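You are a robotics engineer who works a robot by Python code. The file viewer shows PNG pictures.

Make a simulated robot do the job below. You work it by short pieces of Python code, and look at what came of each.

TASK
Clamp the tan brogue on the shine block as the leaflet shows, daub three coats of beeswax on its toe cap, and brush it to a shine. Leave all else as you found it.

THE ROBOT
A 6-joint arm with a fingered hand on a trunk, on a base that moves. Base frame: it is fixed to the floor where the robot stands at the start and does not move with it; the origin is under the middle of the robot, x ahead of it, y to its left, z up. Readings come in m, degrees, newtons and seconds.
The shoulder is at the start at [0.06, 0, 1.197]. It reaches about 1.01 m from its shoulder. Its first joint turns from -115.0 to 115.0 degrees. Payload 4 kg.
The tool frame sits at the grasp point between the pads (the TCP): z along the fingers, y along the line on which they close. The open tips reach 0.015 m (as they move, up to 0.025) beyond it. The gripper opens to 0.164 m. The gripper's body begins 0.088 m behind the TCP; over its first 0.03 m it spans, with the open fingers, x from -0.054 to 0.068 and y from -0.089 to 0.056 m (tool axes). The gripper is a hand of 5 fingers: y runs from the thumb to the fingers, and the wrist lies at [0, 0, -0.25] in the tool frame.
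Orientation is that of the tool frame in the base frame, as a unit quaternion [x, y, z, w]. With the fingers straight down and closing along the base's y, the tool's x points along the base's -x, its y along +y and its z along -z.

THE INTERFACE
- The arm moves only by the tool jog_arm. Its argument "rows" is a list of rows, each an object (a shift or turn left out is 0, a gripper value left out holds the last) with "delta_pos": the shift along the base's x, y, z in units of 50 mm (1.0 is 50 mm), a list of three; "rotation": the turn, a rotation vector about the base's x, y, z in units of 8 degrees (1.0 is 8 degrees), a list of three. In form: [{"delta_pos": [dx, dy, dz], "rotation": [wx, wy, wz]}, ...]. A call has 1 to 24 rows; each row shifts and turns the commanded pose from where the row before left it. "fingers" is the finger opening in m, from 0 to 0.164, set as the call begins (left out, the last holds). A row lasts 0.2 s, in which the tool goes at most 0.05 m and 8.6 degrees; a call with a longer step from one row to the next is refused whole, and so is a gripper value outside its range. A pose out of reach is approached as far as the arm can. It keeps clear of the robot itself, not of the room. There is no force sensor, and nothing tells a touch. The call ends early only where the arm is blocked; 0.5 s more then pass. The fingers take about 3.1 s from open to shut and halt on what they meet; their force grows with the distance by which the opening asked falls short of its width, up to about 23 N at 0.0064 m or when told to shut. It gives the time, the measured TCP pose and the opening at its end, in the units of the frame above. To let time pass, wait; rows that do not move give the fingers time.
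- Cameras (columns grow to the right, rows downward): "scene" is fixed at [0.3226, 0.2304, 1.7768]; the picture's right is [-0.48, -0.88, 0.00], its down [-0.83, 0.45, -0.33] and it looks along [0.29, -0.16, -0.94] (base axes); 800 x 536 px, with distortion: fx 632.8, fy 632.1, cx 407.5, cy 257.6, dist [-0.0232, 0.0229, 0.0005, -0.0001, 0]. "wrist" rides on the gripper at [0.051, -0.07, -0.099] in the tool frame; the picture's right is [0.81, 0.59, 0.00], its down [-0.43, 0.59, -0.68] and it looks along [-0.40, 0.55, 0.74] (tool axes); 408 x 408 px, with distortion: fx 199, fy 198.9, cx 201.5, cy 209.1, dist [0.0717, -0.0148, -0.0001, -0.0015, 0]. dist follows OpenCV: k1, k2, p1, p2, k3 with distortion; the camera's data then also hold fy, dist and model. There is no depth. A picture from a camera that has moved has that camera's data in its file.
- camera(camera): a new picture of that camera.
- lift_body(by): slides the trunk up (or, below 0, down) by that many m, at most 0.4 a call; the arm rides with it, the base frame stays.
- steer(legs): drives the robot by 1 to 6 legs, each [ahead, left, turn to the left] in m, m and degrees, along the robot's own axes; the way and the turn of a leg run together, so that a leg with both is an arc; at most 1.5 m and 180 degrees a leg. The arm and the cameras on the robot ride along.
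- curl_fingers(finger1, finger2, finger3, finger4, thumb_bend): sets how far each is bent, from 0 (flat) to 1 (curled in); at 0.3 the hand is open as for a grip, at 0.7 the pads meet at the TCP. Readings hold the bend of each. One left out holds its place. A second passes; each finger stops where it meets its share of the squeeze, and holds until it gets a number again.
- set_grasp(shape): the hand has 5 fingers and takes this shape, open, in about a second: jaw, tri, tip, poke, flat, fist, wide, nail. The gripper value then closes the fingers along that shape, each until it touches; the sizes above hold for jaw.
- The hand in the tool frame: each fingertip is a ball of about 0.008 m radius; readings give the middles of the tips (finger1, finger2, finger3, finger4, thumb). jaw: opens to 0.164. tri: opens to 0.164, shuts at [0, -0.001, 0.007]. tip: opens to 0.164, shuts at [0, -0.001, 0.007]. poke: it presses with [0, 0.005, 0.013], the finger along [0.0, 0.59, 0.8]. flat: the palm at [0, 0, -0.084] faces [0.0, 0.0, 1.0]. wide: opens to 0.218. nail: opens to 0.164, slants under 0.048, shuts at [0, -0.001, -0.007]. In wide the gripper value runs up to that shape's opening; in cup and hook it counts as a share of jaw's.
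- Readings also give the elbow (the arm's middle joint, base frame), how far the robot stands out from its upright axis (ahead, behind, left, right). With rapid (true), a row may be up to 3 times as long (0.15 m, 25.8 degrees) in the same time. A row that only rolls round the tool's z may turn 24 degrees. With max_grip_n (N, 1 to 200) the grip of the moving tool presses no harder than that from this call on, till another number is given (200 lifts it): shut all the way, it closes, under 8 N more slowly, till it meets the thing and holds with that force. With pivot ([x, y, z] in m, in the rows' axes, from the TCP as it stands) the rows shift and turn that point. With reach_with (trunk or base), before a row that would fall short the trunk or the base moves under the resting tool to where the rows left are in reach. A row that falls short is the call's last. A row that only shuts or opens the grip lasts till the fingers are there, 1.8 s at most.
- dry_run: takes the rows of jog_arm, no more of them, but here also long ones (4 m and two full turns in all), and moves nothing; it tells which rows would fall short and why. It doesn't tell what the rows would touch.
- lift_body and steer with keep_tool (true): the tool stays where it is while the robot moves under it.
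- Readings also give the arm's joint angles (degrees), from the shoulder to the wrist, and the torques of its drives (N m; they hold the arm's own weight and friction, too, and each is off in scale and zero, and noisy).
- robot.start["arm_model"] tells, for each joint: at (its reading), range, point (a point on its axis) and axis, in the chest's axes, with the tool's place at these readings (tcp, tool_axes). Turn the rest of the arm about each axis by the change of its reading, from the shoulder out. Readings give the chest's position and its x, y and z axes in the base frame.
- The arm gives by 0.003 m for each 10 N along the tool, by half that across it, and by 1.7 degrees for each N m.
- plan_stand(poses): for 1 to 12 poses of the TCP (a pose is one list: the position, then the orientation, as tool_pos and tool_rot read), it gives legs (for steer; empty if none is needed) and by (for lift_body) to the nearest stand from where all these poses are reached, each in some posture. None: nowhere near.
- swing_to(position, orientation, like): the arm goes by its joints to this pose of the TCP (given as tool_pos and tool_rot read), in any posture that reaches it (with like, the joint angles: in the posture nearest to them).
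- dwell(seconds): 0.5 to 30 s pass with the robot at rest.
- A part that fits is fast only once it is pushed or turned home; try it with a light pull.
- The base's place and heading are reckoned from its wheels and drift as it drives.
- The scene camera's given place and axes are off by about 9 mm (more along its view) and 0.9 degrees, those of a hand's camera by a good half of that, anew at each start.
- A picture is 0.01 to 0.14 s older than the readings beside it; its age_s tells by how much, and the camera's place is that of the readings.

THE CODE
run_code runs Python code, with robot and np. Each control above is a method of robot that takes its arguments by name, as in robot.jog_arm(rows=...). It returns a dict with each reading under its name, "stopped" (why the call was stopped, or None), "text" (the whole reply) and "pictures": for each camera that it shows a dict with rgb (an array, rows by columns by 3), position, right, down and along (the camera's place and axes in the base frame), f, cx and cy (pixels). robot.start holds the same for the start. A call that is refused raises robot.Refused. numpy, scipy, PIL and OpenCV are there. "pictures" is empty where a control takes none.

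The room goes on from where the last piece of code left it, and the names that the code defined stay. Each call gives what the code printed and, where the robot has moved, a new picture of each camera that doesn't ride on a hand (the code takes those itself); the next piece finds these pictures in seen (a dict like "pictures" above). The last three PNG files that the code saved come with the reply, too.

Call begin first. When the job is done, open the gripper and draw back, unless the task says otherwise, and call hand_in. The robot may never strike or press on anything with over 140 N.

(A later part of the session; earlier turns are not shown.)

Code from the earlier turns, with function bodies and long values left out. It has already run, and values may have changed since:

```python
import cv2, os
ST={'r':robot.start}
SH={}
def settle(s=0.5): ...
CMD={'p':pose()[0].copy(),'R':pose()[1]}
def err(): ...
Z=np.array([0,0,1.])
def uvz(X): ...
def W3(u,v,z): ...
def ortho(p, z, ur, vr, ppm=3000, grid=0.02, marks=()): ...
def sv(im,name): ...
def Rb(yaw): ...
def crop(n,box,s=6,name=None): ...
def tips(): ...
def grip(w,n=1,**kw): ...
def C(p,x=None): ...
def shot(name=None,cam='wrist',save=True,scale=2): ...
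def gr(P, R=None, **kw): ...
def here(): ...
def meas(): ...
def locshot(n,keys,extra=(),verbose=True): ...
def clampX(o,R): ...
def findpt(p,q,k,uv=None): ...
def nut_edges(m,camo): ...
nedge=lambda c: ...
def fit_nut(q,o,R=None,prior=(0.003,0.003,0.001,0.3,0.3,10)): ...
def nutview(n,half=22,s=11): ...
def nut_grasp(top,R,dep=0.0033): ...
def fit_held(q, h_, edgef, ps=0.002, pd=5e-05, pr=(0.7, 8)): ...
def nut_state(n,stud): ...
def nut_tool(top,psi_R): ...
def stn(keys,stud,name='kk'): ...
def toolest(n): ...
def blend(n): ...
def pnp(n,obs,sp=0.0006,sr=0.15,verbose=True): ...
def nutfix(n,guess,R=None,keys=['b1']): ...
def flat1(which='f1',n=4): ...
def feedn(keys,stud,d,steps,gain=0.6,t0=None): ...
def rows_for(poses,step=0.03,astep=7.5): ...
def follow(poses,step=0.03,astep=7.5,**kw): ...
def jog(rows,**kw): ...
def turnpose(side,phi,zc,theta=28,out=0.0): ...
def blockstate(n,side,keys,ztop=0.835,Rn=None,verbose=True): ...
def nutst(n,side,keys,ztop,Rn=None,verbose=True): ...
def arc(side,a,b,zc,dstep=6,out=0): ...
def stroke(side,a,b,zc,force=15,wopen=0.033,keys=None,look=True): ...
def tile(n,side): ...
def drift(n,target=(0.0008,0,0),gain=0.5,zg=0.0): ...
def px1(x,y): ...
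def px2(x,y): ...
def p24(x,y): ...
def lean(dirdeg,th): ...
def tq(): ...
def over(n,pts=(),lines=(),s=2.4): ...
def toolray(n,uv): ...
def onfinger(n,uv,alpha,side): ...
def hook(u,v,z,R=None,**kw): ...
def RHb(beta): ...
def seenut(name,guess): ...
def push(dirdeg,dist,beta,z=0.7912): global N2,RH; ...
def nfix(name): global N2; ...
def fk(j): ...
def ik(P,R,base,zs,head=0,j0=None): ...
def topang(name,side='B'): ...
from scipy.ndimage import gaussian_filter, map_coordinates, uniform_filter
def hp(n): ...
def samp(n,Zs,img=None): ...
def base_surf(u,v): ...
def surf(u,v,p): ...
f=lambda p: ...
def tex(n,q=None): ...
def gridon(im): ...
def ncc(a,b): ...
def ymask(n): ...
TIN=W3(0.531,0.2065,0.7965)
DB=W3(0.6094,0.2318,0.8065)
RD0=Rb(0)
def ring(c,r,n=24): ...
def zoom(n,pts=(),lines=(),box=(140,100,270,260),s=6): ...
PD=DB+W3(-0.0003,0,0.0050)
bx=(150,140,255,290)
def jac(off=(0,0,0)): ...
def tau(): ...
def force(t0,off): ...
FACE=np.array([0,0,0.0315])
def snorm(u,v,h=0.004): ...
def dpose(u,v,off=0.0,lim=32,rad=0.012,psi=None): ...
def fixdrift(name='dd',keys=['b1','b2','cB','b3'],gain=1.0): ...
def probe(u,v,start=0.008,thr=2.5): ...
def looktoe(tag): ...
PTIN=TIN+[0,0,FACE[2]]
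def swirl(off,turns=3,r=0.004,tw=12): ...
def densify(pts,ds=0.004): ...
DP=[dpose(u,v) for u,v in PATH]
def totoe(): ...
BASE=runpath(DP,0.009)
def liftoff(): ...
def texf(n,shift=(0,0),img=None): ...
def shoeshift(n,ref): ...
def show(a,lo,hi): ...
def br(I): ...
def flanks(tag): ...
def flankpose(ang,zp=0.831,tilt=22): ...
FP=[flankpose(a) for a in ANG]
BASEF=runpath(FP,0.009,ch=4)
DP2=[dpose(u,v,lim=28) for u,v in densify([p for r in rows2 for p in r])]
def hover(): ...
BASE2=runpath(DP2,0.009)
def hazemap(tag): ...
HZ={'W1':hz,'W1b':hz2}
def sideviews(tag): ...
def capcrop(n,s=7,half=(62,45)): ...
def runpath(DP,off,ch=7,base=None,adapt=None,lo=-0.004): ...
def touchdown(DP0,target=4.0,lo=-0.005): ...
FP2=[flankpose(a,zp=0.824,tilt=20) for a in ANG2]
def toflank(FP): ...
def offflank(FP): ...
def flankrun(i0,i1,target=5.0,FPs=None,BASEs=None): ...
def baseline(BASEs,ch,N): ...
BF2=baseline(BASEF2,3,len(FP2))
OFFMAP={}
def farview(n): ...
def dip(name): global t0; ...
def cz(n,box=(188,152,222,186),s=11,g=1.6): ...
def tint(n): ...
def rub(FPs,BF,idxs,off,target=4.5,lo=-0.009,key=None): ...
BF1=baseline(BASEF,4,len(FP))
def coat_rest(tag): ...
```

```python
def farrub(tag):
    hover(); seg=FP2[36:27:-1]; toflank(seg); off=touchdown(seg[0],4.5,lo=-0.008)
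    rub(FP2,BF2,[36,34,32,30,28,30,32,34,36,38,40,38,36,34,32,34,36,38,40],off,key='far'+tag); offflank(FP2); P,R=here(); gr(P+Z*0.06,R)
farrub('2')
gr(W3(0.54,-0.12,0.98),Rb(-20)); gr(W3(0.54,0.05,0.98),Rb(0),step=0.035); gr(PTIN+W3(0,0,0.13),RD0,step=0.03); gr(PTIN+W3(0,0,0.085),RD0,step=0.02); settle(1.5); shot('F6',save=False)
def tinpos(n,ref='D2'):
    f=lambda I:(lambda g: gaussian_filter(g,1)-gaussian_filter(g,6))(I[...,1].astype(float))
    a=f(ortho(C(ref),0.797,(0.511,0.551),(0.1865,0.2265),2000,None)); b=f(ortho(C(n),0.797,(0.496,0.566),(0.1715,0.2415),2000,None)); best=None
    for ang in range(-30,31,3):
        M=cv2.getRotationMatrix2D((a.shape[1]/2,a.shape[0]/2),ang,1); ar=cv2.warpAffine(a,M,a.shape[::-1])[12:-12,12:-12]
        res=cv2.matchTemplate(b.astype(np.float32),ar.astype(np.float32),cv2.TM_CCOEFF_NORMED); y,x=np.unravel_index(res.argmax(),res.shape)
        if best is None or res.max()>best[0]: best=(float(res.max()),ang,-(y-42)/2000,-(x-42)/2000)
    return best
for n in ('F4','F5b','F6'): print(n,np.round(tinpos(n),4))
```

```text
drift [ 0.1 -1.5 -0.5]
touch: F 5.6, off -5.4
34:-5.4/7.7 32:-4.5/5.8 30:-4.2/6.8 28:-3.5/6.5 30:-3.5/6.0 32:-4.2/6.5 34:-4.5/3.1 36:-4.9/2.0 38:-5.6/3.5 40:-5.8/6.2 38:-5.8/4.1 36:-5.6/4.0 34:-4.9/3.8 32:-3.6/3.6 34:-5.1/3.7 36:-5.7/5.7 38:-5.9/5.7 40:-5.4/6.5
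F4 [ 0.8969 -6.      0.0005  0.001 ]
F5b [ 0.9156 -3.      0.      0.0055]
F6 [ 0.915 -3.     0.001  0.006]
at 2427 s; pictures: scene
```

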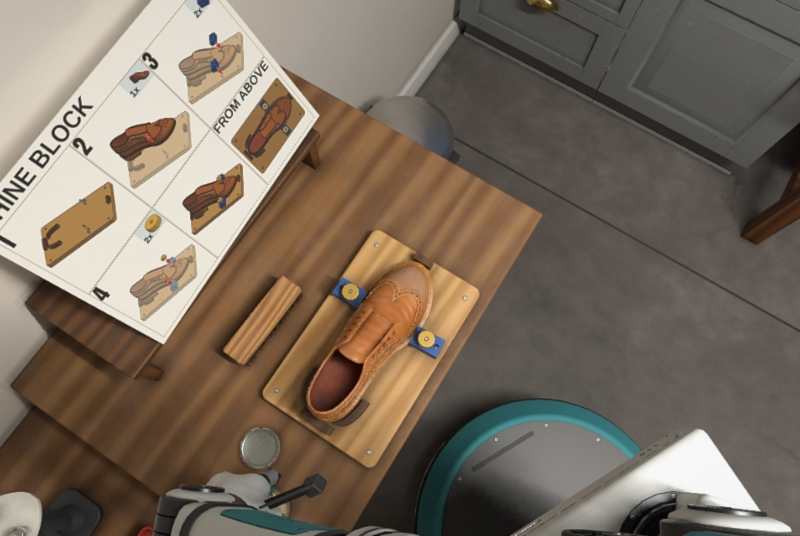

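```python
TIN0=TIN.copy(); TIN=TIN0+W3(0.001,0.0058,0); PTIN=TIN+[0,0,FACE[2]]
gr(PTIN+W3(0,0,0.04),RD0,step=0.015); settle(1.0)
gr(PTIN+W3(0,0,0.014),RD0,step=0.01); t1=tau(); e1=err()[0]; gr(PTIN+W3(0,0,0.009),RD0,step=0.005); t0=(t1+tau())/2; e=(e1+err()[0])/2; print('err',e.round(1)); CMD['p']=CMD['p']+e/1000*0.7
off=0.007
while off>-0.008:
    off-=0.0015; gr(PTIN+W3(0,0,off),RD0,step=0.004); F=force(t0,FACE)
    if F[2]>3.0: break
print('wax at off %.1f F %.1f'%(off*1000,F[2])); off=off+(F[2]-5.0)/1900; shot('H0',save=False)
gr(PTIN+W3(0.003,0.004,off),RD0,step=0.003); shot('H1',save=False); print(force(t0,FACE).round(1))
gr(PTIN+W3(-0.003,-0.004,off),RD0,step=0.003); shot('H2',save=False); print(force(t0,FACE).round(1))
gr(PTIN+W3(0,0,off),RD0,step=0.003); shot('H3',save=False); print(force(t0,FACE).round(1))
sv(np.hstack([zoom(n,lines=[ring(TIN+[0,0,0.003],0.0275)],box=(160,125,250,215),s=5) for n in ('H0','H1','H2','H3')]),'w')
```

```text
err [-0.  -0.5 -1.4]
wax at off 2.5 F 4.3
[-0.4 -0.8  3.1]
[0.6 0.5 3.2]
[-0.7 -0.9  2.9]
at 2441 s; pictures: scene, w.png
```

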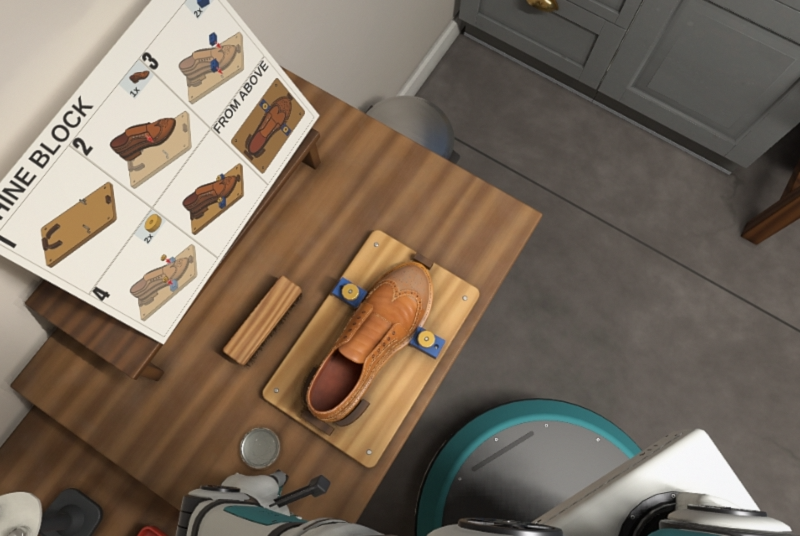

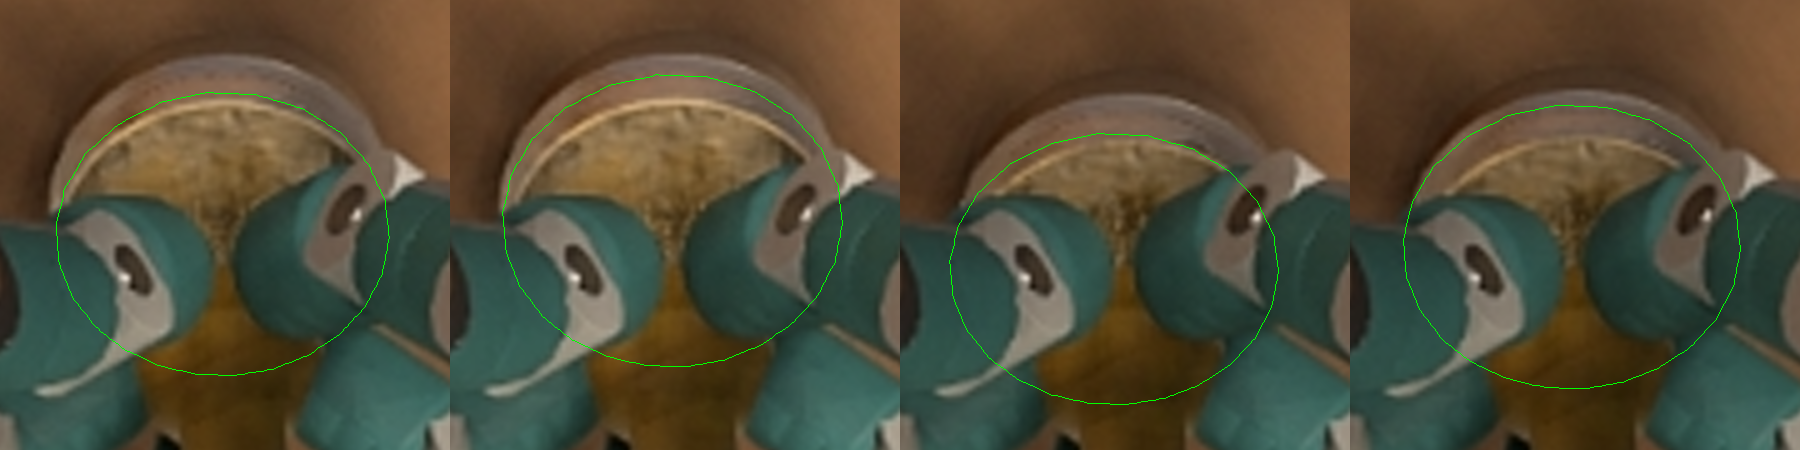

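```python
TIN=TIN+W3(0.002,0.003,0); PTIN=TIN+[0,0,FACE[2]]
swirl(off-0.0008); settle(); print(force(t0,FACE).round(1))
gr(PTIN+W3(0,0,0.03),RD0,step=0.008); gr(PTIN+W3(0,0,0.085),RD0,step=0.02); settle(1); shot('F7',save=False); print(np.round(tinpos('F7'),4))
totoe()
off=touchdown(DP[0],4.5); runpath(DP,off-0.0005,base=BASE,adapt=5.0); liftoff()
coat_rest('3'); farrub('3')
s=hazemap('W3'); print(ST['r']['bend']); sv(np.hstack([show(h_,-0.05,0.45) for h_ in HZ['W3']]),'hz'); sv(over('W3_1'),'w')
```

```text
[0.9 0.4 2.7] [-1.3  0.5  0.3]
[ 1.5 -1.   4.8] [1.  1.8 1.5]
[ 1.5 -1.8  4.9]
[ 0.918  -6.      0.004   0.0145]
drift [0.1 0.4 1.1]
touch: F 4.0, off 2.4
force along the way [3.9, 5.3, 1.5, 1.3, 4.8, 2.8, 7.4, 5.2, 4.1, 5.4] 
  offsets [np.float64(1.9), 1.7, 1.7, 1.0, 0.3, 0.3, -0.2, 0.3, 0.4, 0.2]
drift [ 0.8 -0.6 -1.7]
touch: F 4.0, off 0.0
force along the way [6.0, 7.0, 3.7, 3.4, 2.1, 4.5, 6.1, 6.0, 5.0, 1.4, 6.3, 6.3] 
  offsets [np.float64(0.0), 0.2, 0.6, 0.4, 0.0, -0.5, -0.6, -0.4, -0.2, -0.2, -1.0, -0.7]
touch: F 4.6, off 0.4
2:0.4/-1.4 4:-0.9/2.3 6:-1.4/3.6 8:-1.7/7.3 10:-0.9/7.3 12:-0.2/5.8 14:0.2/5.4 16:0.4/4.3 18:0.4/5.6 20:0.7/6.8 22:1.3/6.3 24:1.7/6.4 26:2.3/4.2 28:2.2/3.6 30:1.9/2.0 32:1.2/1.4 34:0.4/0.7 36:-0.6/2.3 34:-0.6/0.8 32:0.4/-0.5 30:1.2/0.3 28:1.9/2.0 26:2.2/2.4 24:2.3/1.6 22:1.7/4.1 20:1.3/4.6 18:0.7/4.6 16:0.4/5.7 14:0.4/4.8 12:0.2/8.9 10:-0.2/11.1 8:-0.9/11.3 6:-1.7/7.0 4:-1.4/3.6 2:-0.9/-1.3 0:-2.2/2.8
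touch: F 5.0, off -0.6
2:-0.6/0.5 4:-1.7/-0.3 6:-3.0/5.4 8:-2.7/6.1 10:-2.3/7.3 8:-2.3/5.5 6:-2.7/4.5 4:-3.0/2.8 2:-1.7/4.0 0:-1.8/5.0 2:-1.8/2.9 4:-3.4/5.3 6:-2.7/5.3 4:-3.2/4.7 2:-2.2/5.0 0:-1.7/4.9 2:-2.1/2.0 4:-3.2/4.5 6:-2.5/1.2 8:-2.1/4.6 10:-1.6/5.2 12:-1.4/4.9 14:-1.3/7.6 16:-0.4/6.7 18:0.1/5.0 20:0.3/7.0 22:0.9/5.5 24:1.2/7.0 26:1.9/3.0 28:1.5/2.1 30:0.8/3.7 32:0.6/1.7 34:-0.1/0.5 36:-1.2/0.0 38:-2.4/1.7 40:-3.1/3.7 38:-3.1/0.6 36:-2.4/0.3 34:-1.2/0.0 32:-0.1/0.4 30:0.6/0.6 32:-1.2/0.4 34:-2.4/0.4 36:-3.5/2.8 38:-4.2/1.9 40:-3.3/5.8 38:-4.9/5.0 36:-4.0/1.4 34:-3.5/2.8 36:-4.8/3.2 38:-4.8/3.0 40:-3.0/3.8
drift [ 0.4 -0.5  0.2]
touch: F 4.0, off -6.0
34:-6.0/6.9 32:-5.4/7.2 30:-4.7/7.5 28:-3.9/7.3 30:-3.9/5.7 32:-4.7/4.0 34:-5.4/3.5 36:-5.6/2.6 38:-6.1/3.0 40:-6.5/5.8 38:-6.5/6.5 36:-6.1/4.2 34:-5.6/5.5 32:-4.8/5.4 34:-5.4/7.3 36:-6.2/5.5 38:-6.0/5.7 40:-6.2/7.1
shoe shift [ 0.8982 -0.003   0.002 ]
haze top [0.204, 0.198]
[0.66, 0.66, 0.65, 0.66, 0.65]
at 2700 s; pictures: scene, hz.png, w.png
```

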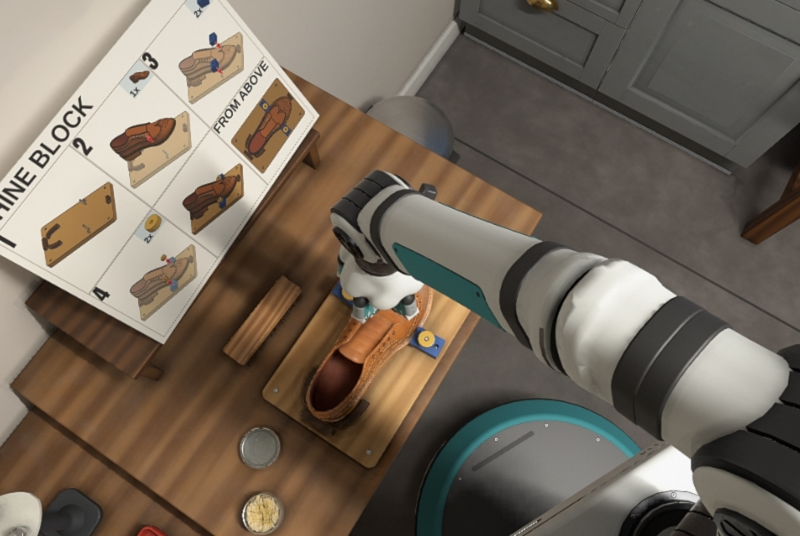

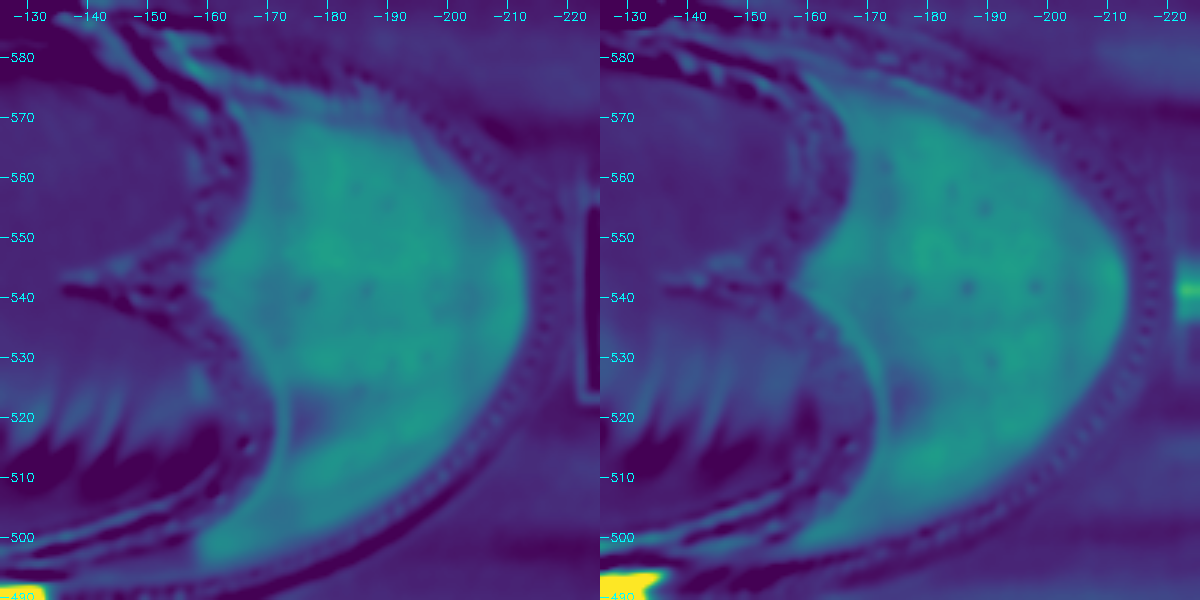

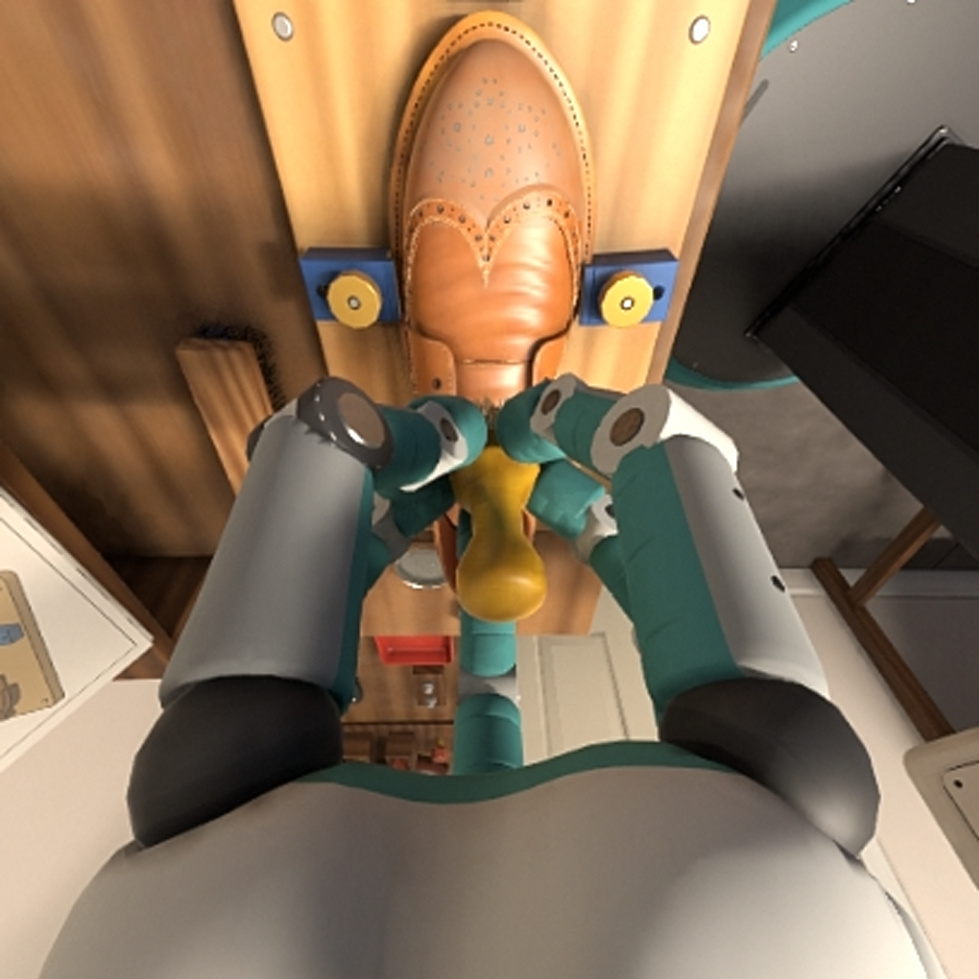

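```python
gr(W3(0.55,-0.10,0.98),Rb(0)); gr(W3(0.58,0.08,0.98),RD0,step=0.035); gr(PD+W3(0,0,0.13),RD0,step=0.03); gr(PD+W3(0,0,0.04),RD0,step=0.02); settle(1.5)
gr(PD+W3(0,0,0.016),RD0,step=0.01); t1=tau(); e1=err()[0]; gr(PD+W3(0,0,0.011),RD0,step=0.005); t0=(t1+tau())/2; e=(e1+err()[0])/2; print('err',e.round(1)); CMD['p']=CMD['p']+e/1000*0.8
off=0.008
while off>-0.006:
    off-=0.001; gr(PD+W3(0,0,off),RD0,step=0.004); F=force(t0,FACE)
    if F[2]>1.5: break
print('table at off %.1f F %.1f'%(off*1000,F[2])); shot('I0',save=False)
grip(0.034,max_grip_n=5); settle(); shot('I1',save=False); grip(0.047); settle(1); shot('I2',save=False)
sv(np.hstack([zoom(n,lines=[ring(DB+[0,0,0.003],0.0148),ring(DB+[0,0,0.0395],0.0115)],box=bx) for n in ('I0','I1','I2')]),'w')
```

```text
err [ 1.4 -0.7 -2.3]
table at off 2.0 F 2.0
at 2724 s; pictures: scene, w.png
```

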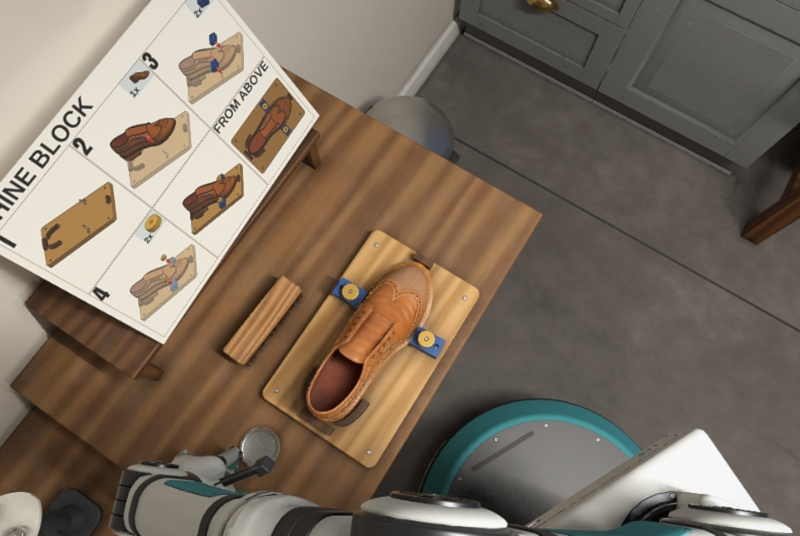

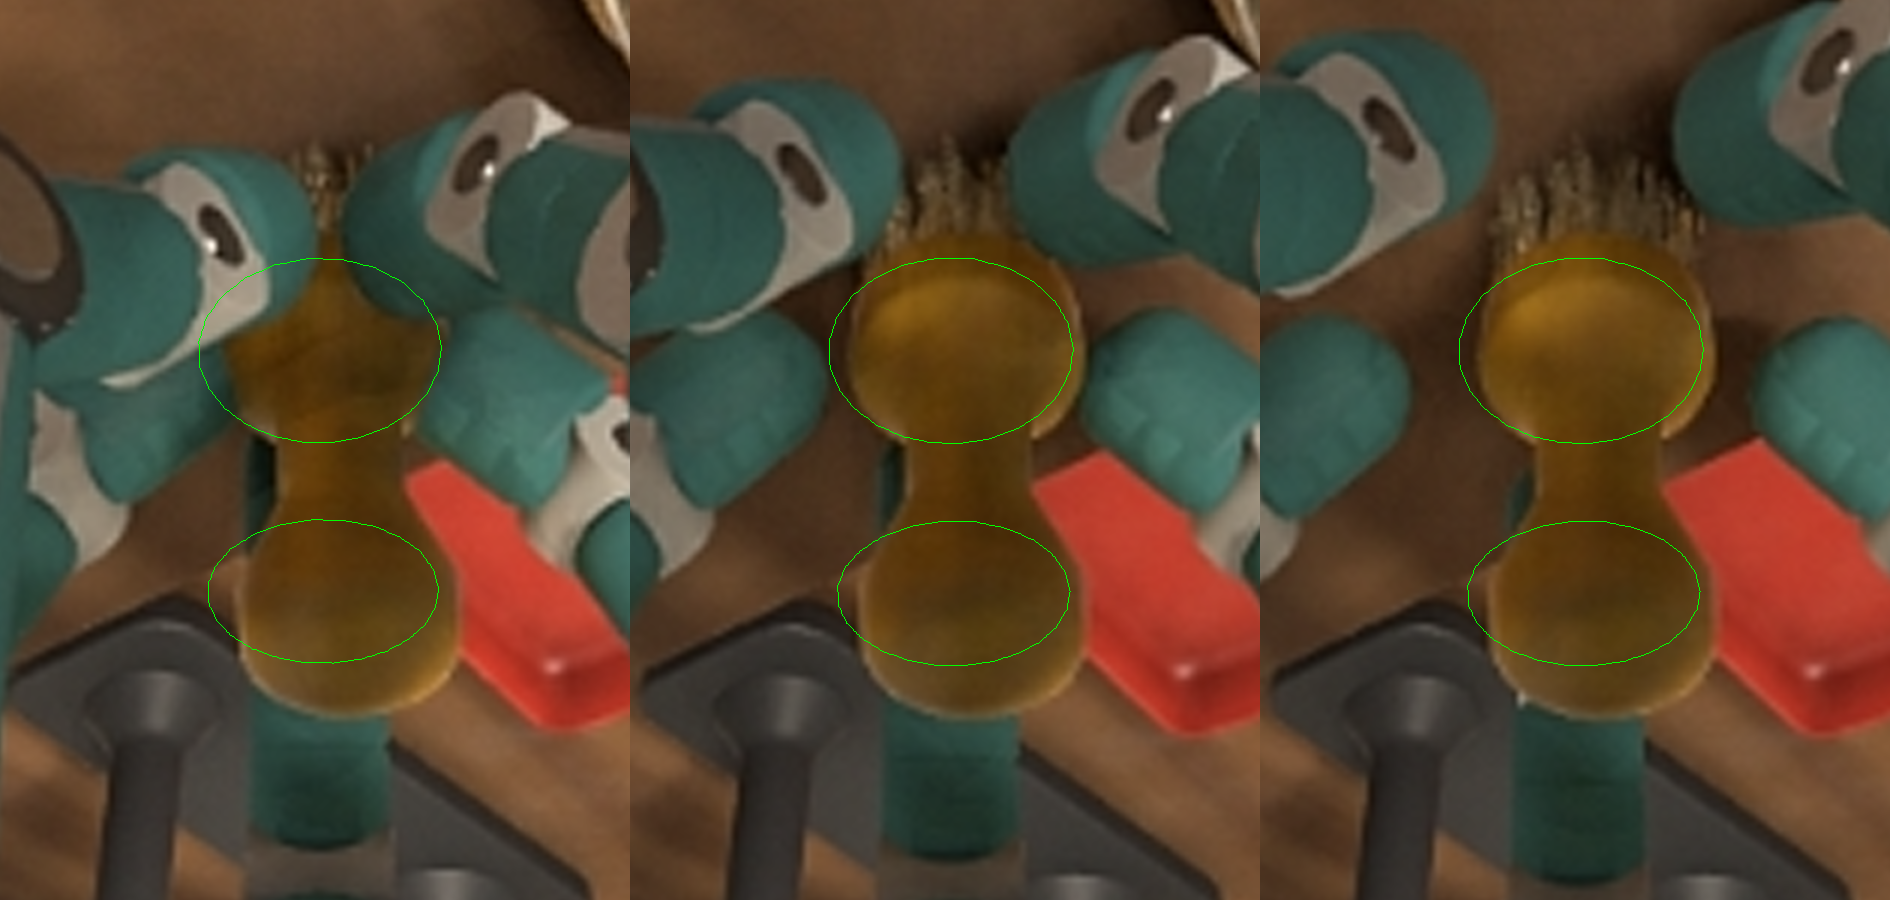

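```python
P,R=here(); gr(P+Z*0.02,R,step=0.006); grip(0.06,max_grip_n=18); gr(P+Z*0.07,R,step=0.012); gr(P+Z*0.15,R); shot('I3',save=False)
grip(0.13)
gr(W3(0.62,0.08,0.98),Rb(-40)); gr(W3(0.645,0.0,0.965),Rb(-90),step=0.03); settle(1); shot('B1',save=False); locshot('B1',['b1','b4','cA'])
gr(W3(0.645,-0.02,0.965),Rb(-20),step=0.03); settle(1); shot('B2',save=False); locshot('B2',['b1','b4','cA','b3'])
sv(np.hstack([over('B1'),over('B2')]),'w')
sv(np.hstack([ortho(C(n),0.8165,(0.66,0.75),(-0.12,0.09),4500,0.01) for n in ('B1','B2')]),'o')
```

```text
lost b1
 pnp [0.7 0.7 1.4] [-0.03 -0.19  0.57] res [0.11 0.6 ]
 lost b1
 lost b3
 pnp [ 0.5 -0.1 -0.4] [ 0.05 -0.05  0.15] res [0.1  0.13]
at 2740 s; pictures: scene, w.png, o.png
```

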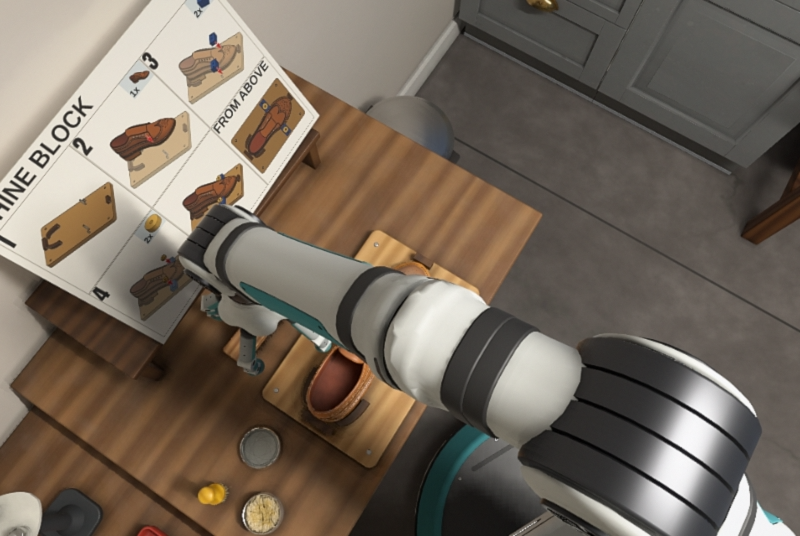

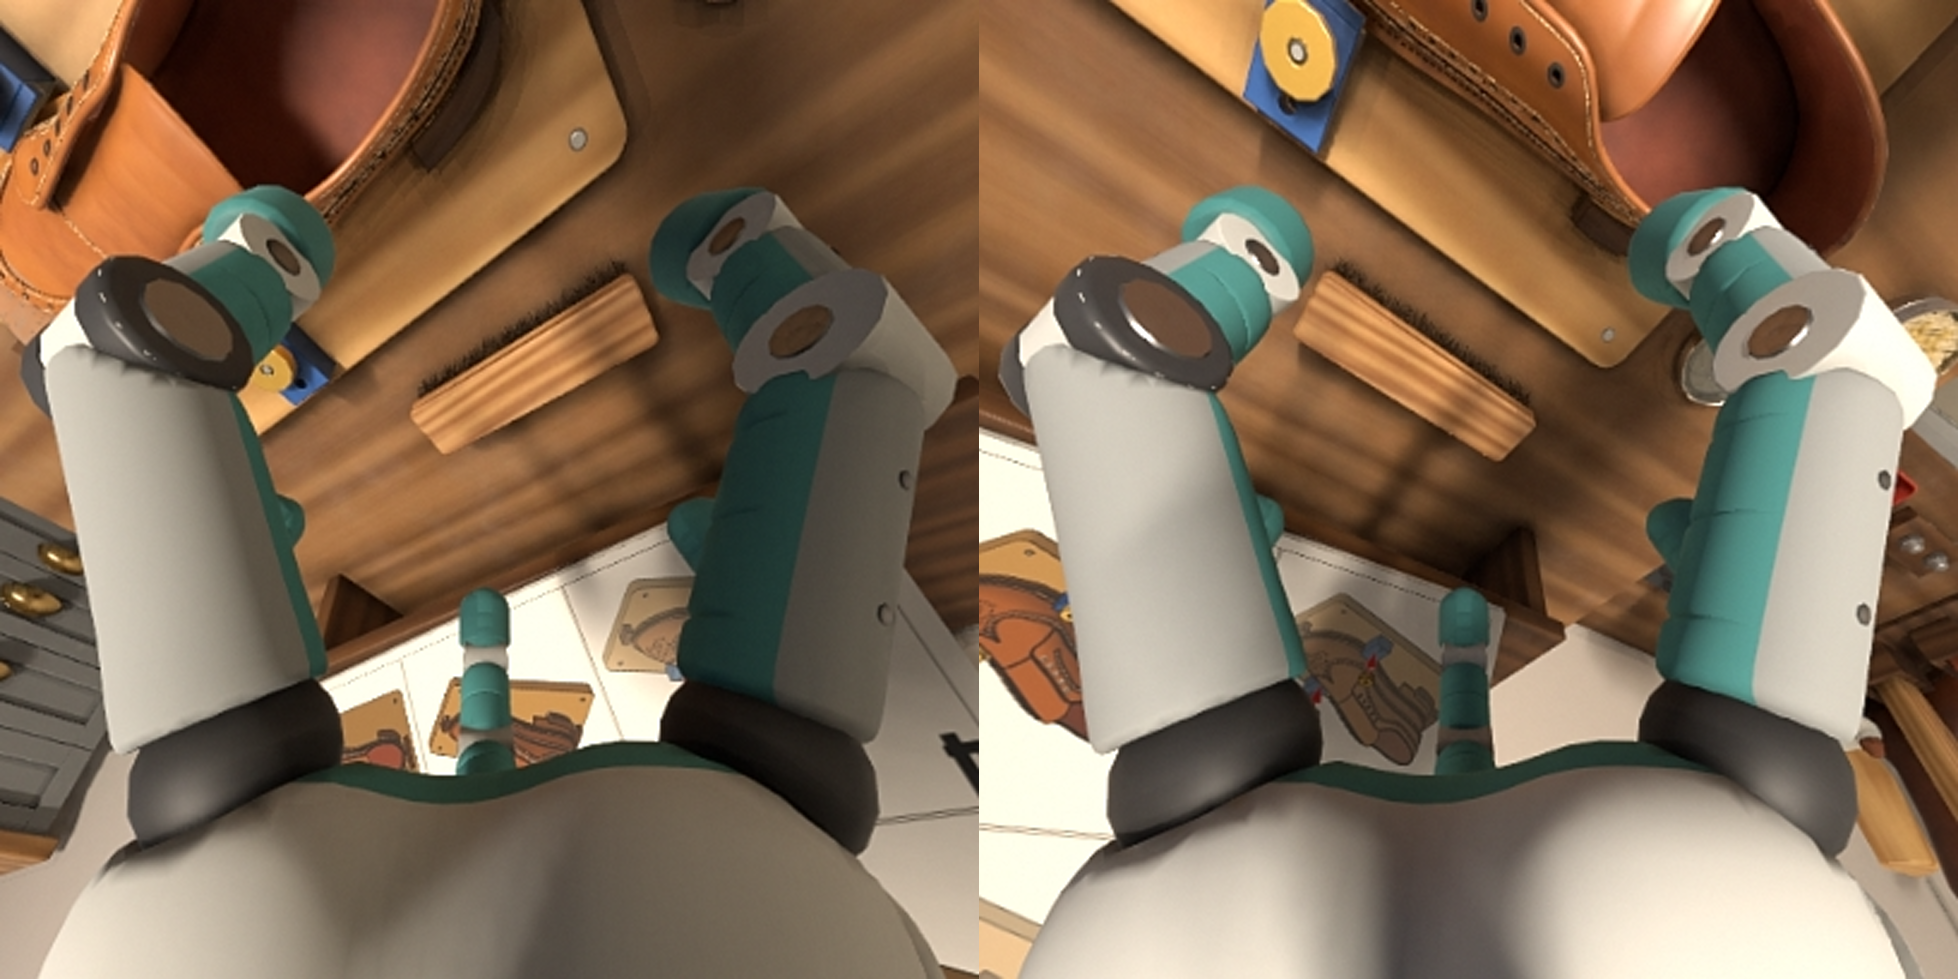

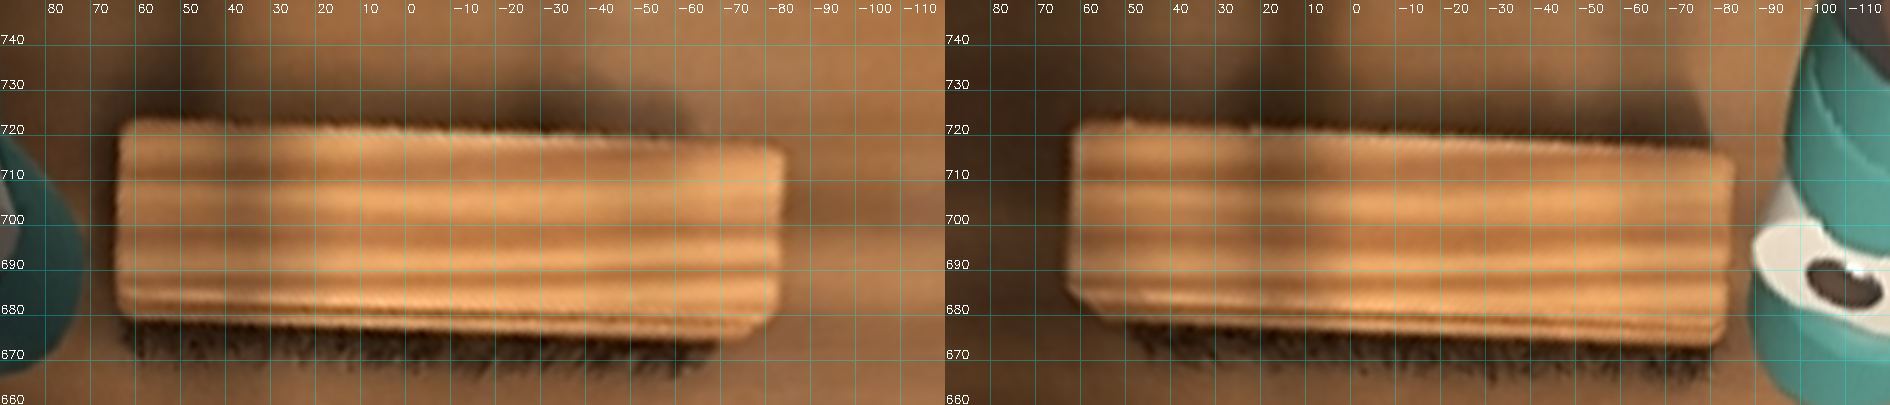

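```python
BC=W3(0.7017,-0.0103,0.8165); RBR=Rb(-92.6)
def brushbox(c,R,z=0): return [c+R.apply([x,y,z]) for x,y in [(0.073,0.0185),(0.073,-0.0185),(-0.073,-0.0185),(-0.073,0.0185),(0.073,0.0185)]]
PBR=BC-RBR.apply([0,-0.003,0])+Z*0.0000
gr(W3(0.66,-0.01,0.965),RBR,step=0.03); grip(0.164,n=3,max_grip_n=7); settle(); print(ST['r']['bend'])
gr(PBR+W3(-0.02,0,0.10),RBR,step=0.015); gr(PBR+W3(-0.003,0,0.045),RBR,step=0.012); settle(1.0); print(err()[0].round(1),tq()); shot('B3',save=False); q=locshot('B3',['b4'],verbose=True)
P,R=meas(); print([uvz(P+R.apply(t)).round(3).tolist() for t in tips()])
sv(over('B3',lines=[brushbox(BC,RBR)]),'w')
```

```text
[0.3, 0.3, 0.3, 0.3, 0.3]
[-1.4  0.4 -0.3] [-0.39, -18.53, -8.81, -0.89]
 lost b4
[[0.676, 0.077, 0.854], [0.775, 0.041, 0.854], [0.772, -0.065, 0.855], [0.67, -0.095, 0.854], [0.611, -0.006, 0.855]]
at 2750 s; pictures: scene, w.png
```

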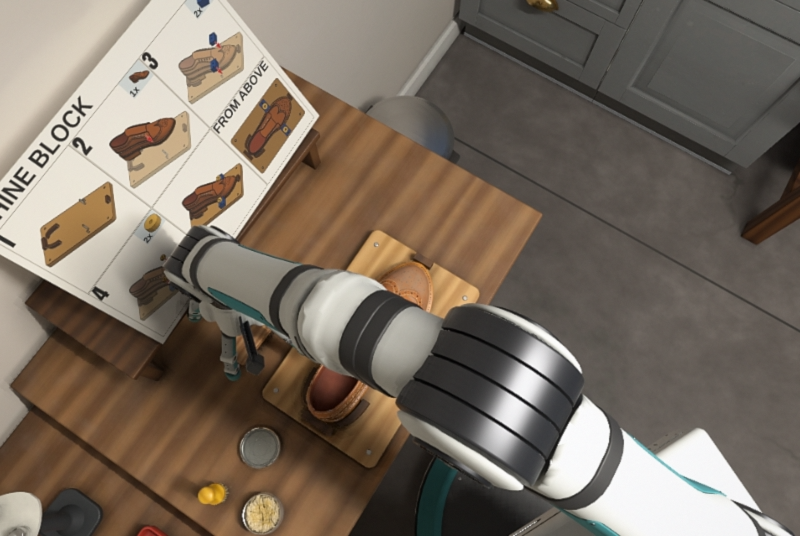

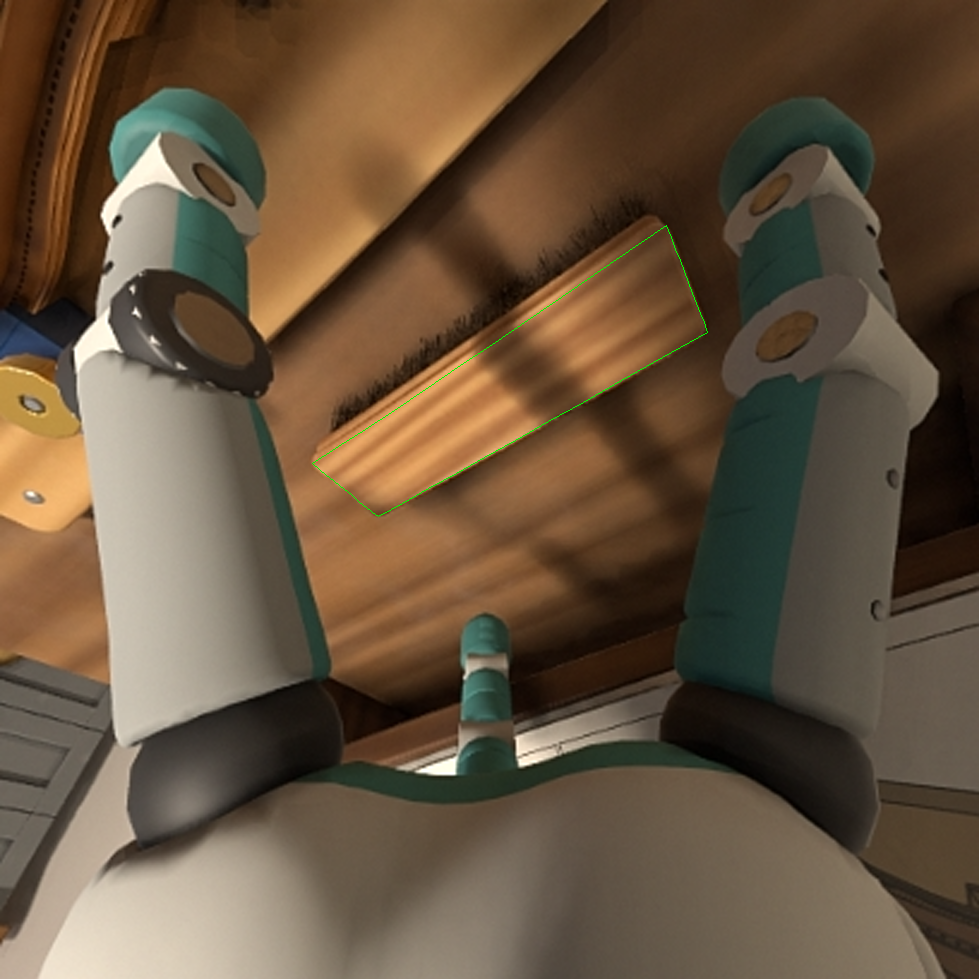

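```python
print(tau())
gr(PBR+W3(-0.011,0,0.045),RBR,step=0.005); print(tau())
shot('s8','scene',save=False)
sv(np.hstack([crop('s7',(130,250,260,390),6),crop('s8',(130,250,260,390),6)]),'a')
q1,q2=C('B1'),C('B2')
sv(np.hstack([crop('B2',(150,200,260,290),8),crop('z1',(110,240,200,330),8)]),'b')
```

```text
[ -0.39 -18.53  -8.81   0.3   -0.89]
[ -0.47 -17.09  -6.52   0.19  -0.13]
at 2751 s; pictures: scene, a.png, b.png
```

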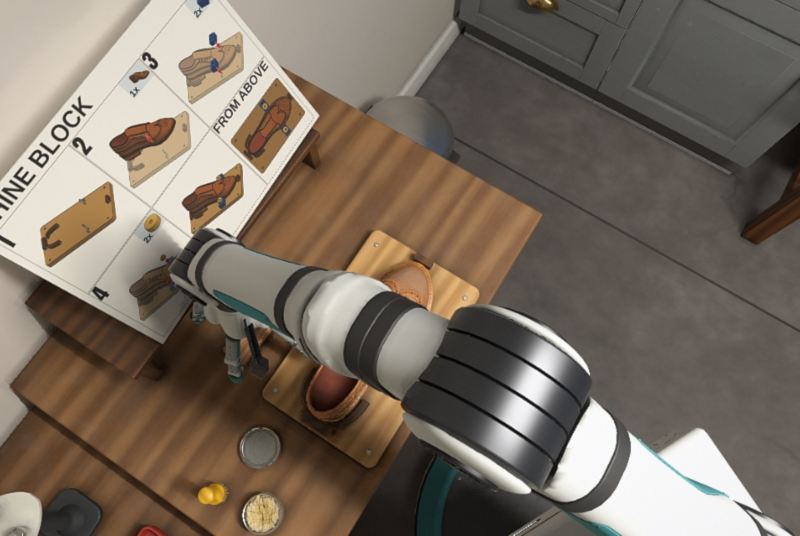

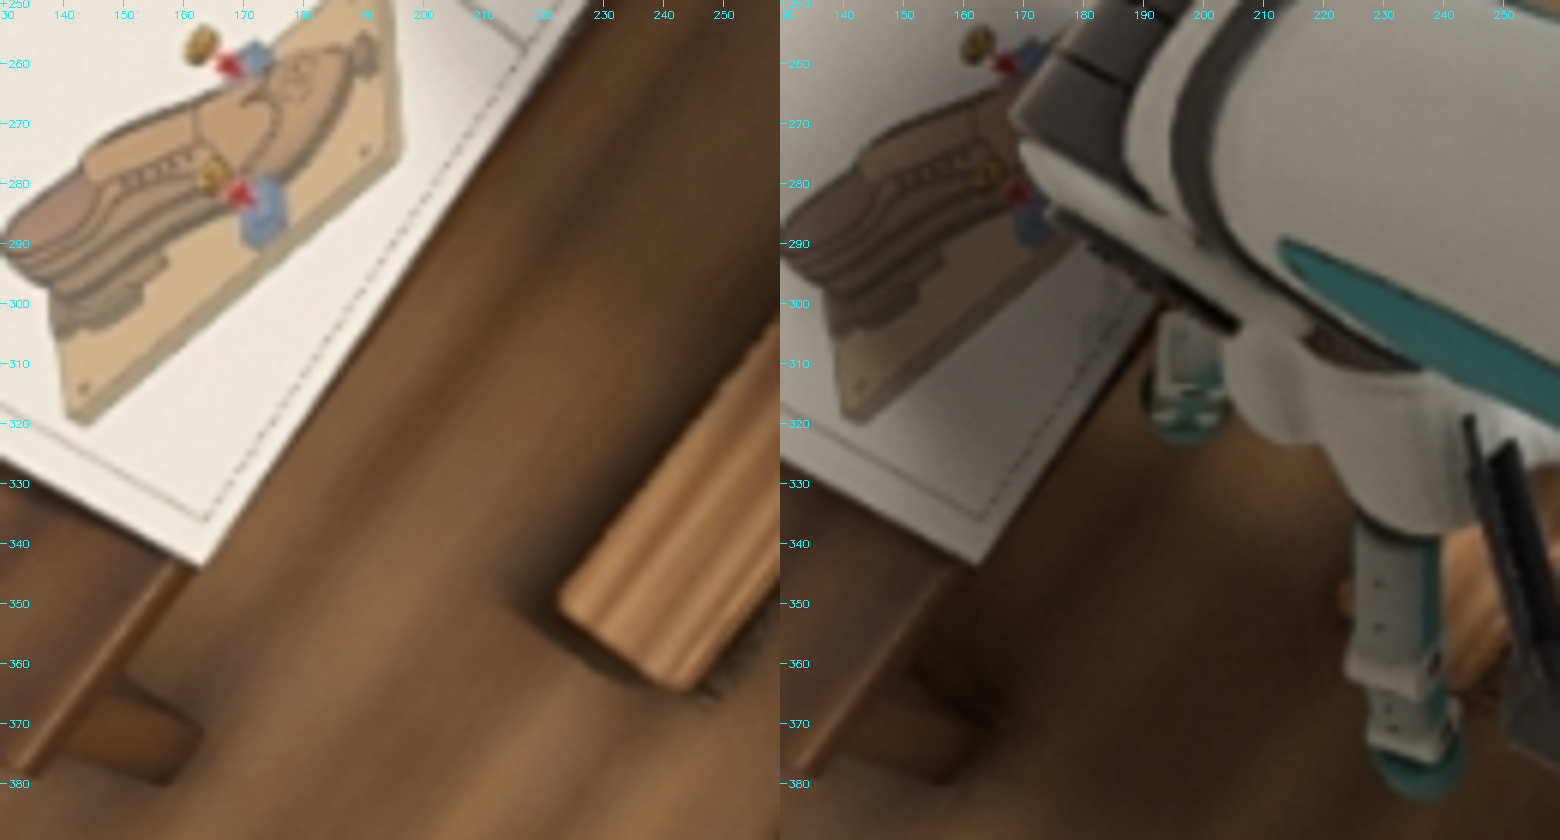

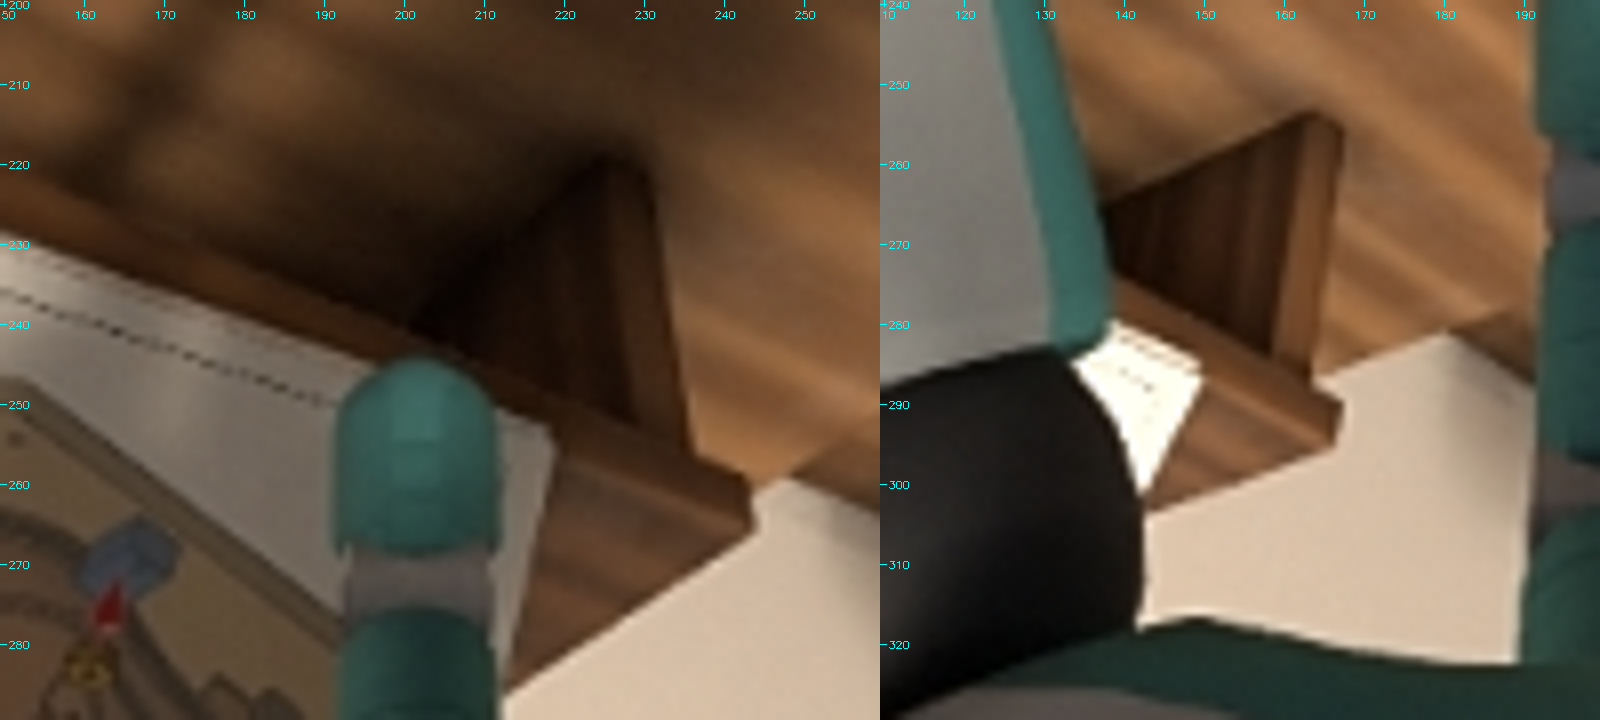

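```python
PB3=PBR+W3(-0.0105,0,0); t0=tau()
for dz in (0.03,0.018,0.008,0.0):
    gr(PB3+Z*dz,RBR,step=0.008); F=force(t0,[0,0,0]); print(dz,F.round(1),ST['r']['bend'])
    if np.linalg.norm(F)>3.5: print('touch'); break
shot('B4',save=False); sv(over('B4',lines=[brushbox(BC,RBR)]),'w'); print(err()[0].round(1))
```

```text
0.03 [-0.  -0.1 -0.1] [0.3, 0.3, 0.3, 0.3, 0.29]
0.018 [ 0.2  0.2 -0.2] [0.3, 0.3, 0.3, 0.3, 0.29]
0.008 [ 0.2 -0.1 -0.4] [0.3, 0.3, 0.3, 0.3, 0.29]
0.0 [-0.   0.1 -0.3] [0.3, 0.3, 0.3, 0.3, 0.29]
[-1.1 -0.  -1.5]
at 2756 s; pictures: scene, w.png
```

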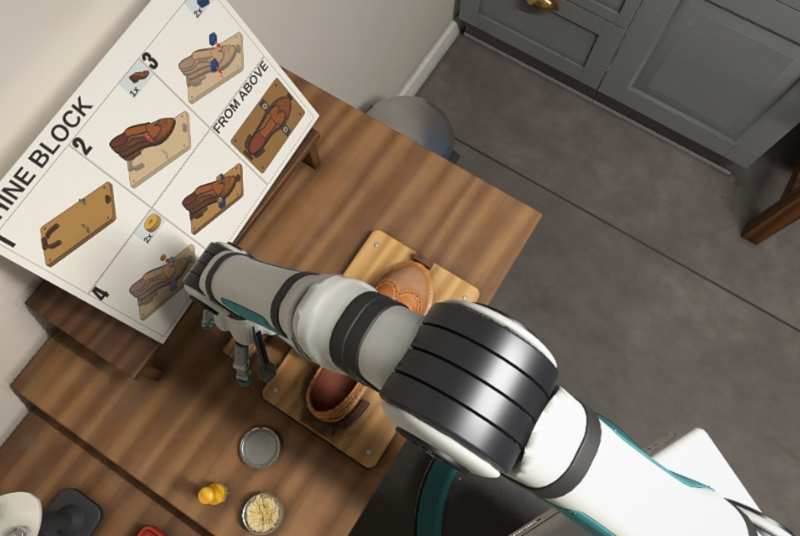

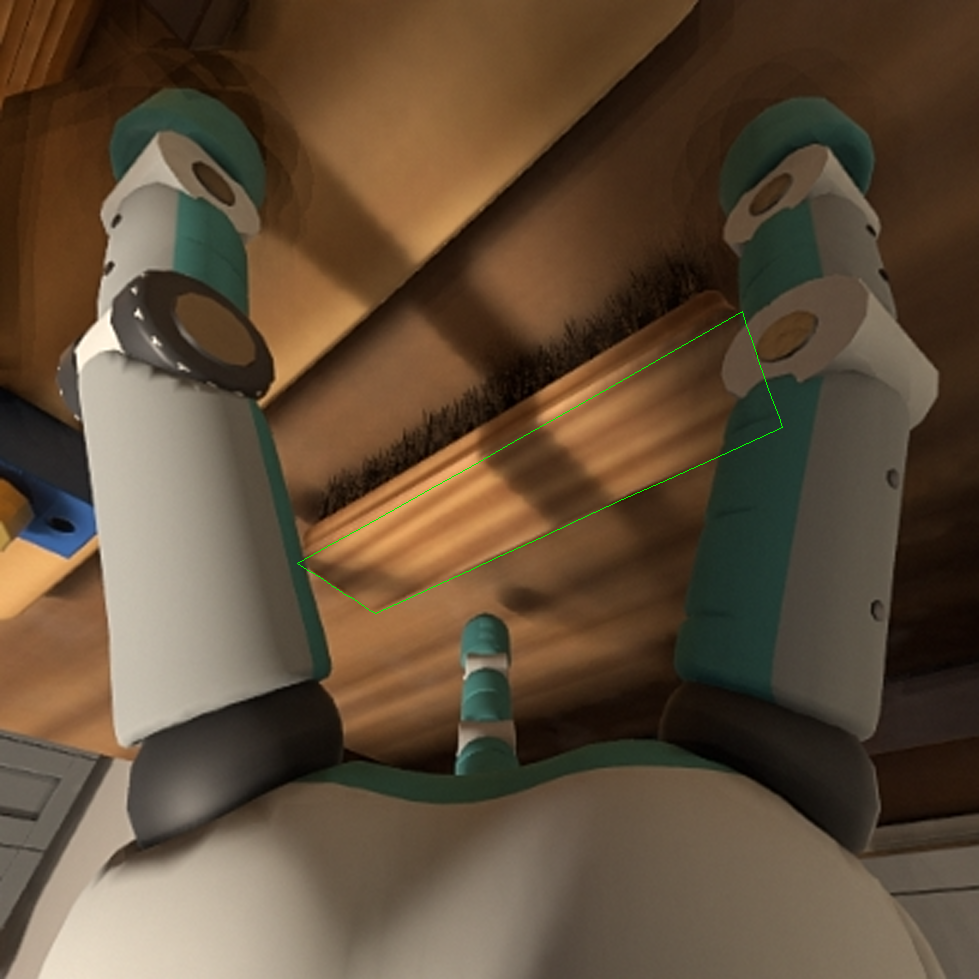

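```python
grip(0.125,n=2,max_grip_n=7); settle(); print(ST['r']['bend'],force(t0,[0,0,0]).round(1),tips().round(3).tolist())
gr(PB3+W3(0.003,0,0),RBR,step=0.003); print(force(t0,[0,0,0]).round(1))
for i in range(3):
    grip(0.015,max_grip_n=7); settle(); print(ST['r']['width'],ST['r']['bend'],force(t0,[0,0,0]).round(1))
print(tips().round(4).tolist()); shot('B5',save=False)
grip(0.015,max_grip_n=18); settle(1); print(ST['r']['width'],ST['r']['bend'],force(t0,[0,0,0]).round(1),tips().round(4).tolist()); shot('B6',save=False)
sv(np.hstack([over(n,lines=[brushbox(BC,RBR)]) for n in ('B5','B6')]),'w')
```

```text
[0.4, 0.4, 0.4, 0.4, 0.4] [ 0.1 -0.2 -0.3] [[0.066, -0.022, 0.006], [0.042, 0.057, 0.008], [-0.041, 0.057, 0.006], [-0.067, -0.022, 0.006], [0.001, -0.07, 0.008]]
[-0.1  0.2  0. ]
0.043 [0.68, 0.5, 0.5, 0.68, 0.63] [ 0.1 -0.2 -0.9]
0.043 [0.68, 0.5, 0.5, 0.68, 0.63] [ 0.1  0.3 -0.9]
0.043 [0.68, 0.5, 0.5, 0.68, 0.63] [ 0.1  0.1 -1.1]
[[0.012, -0.0095, 0.0038], [0.0268, 0.0414, 0.0075], [-0.0273, 0.0426, 0.0061], [-0.0129, -0.0107, 0.0035], [0.0005, -0.0186, 0.0035]]
0.0395 [0.7, 0.54, 0.54, 0.7, 0.64] [-0.2 -0.  -1.1] [[0.0095, -0.0086, 0.0028], [0.0189, 0.0381, 0.0054], [-0.0192, 0.0372, 0.0047], [-0.0088, -0.0099, 0.0018], [-0.0003, -0.0154, 0.0019]]
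at 2769 s; pictures: scene, w.png
```

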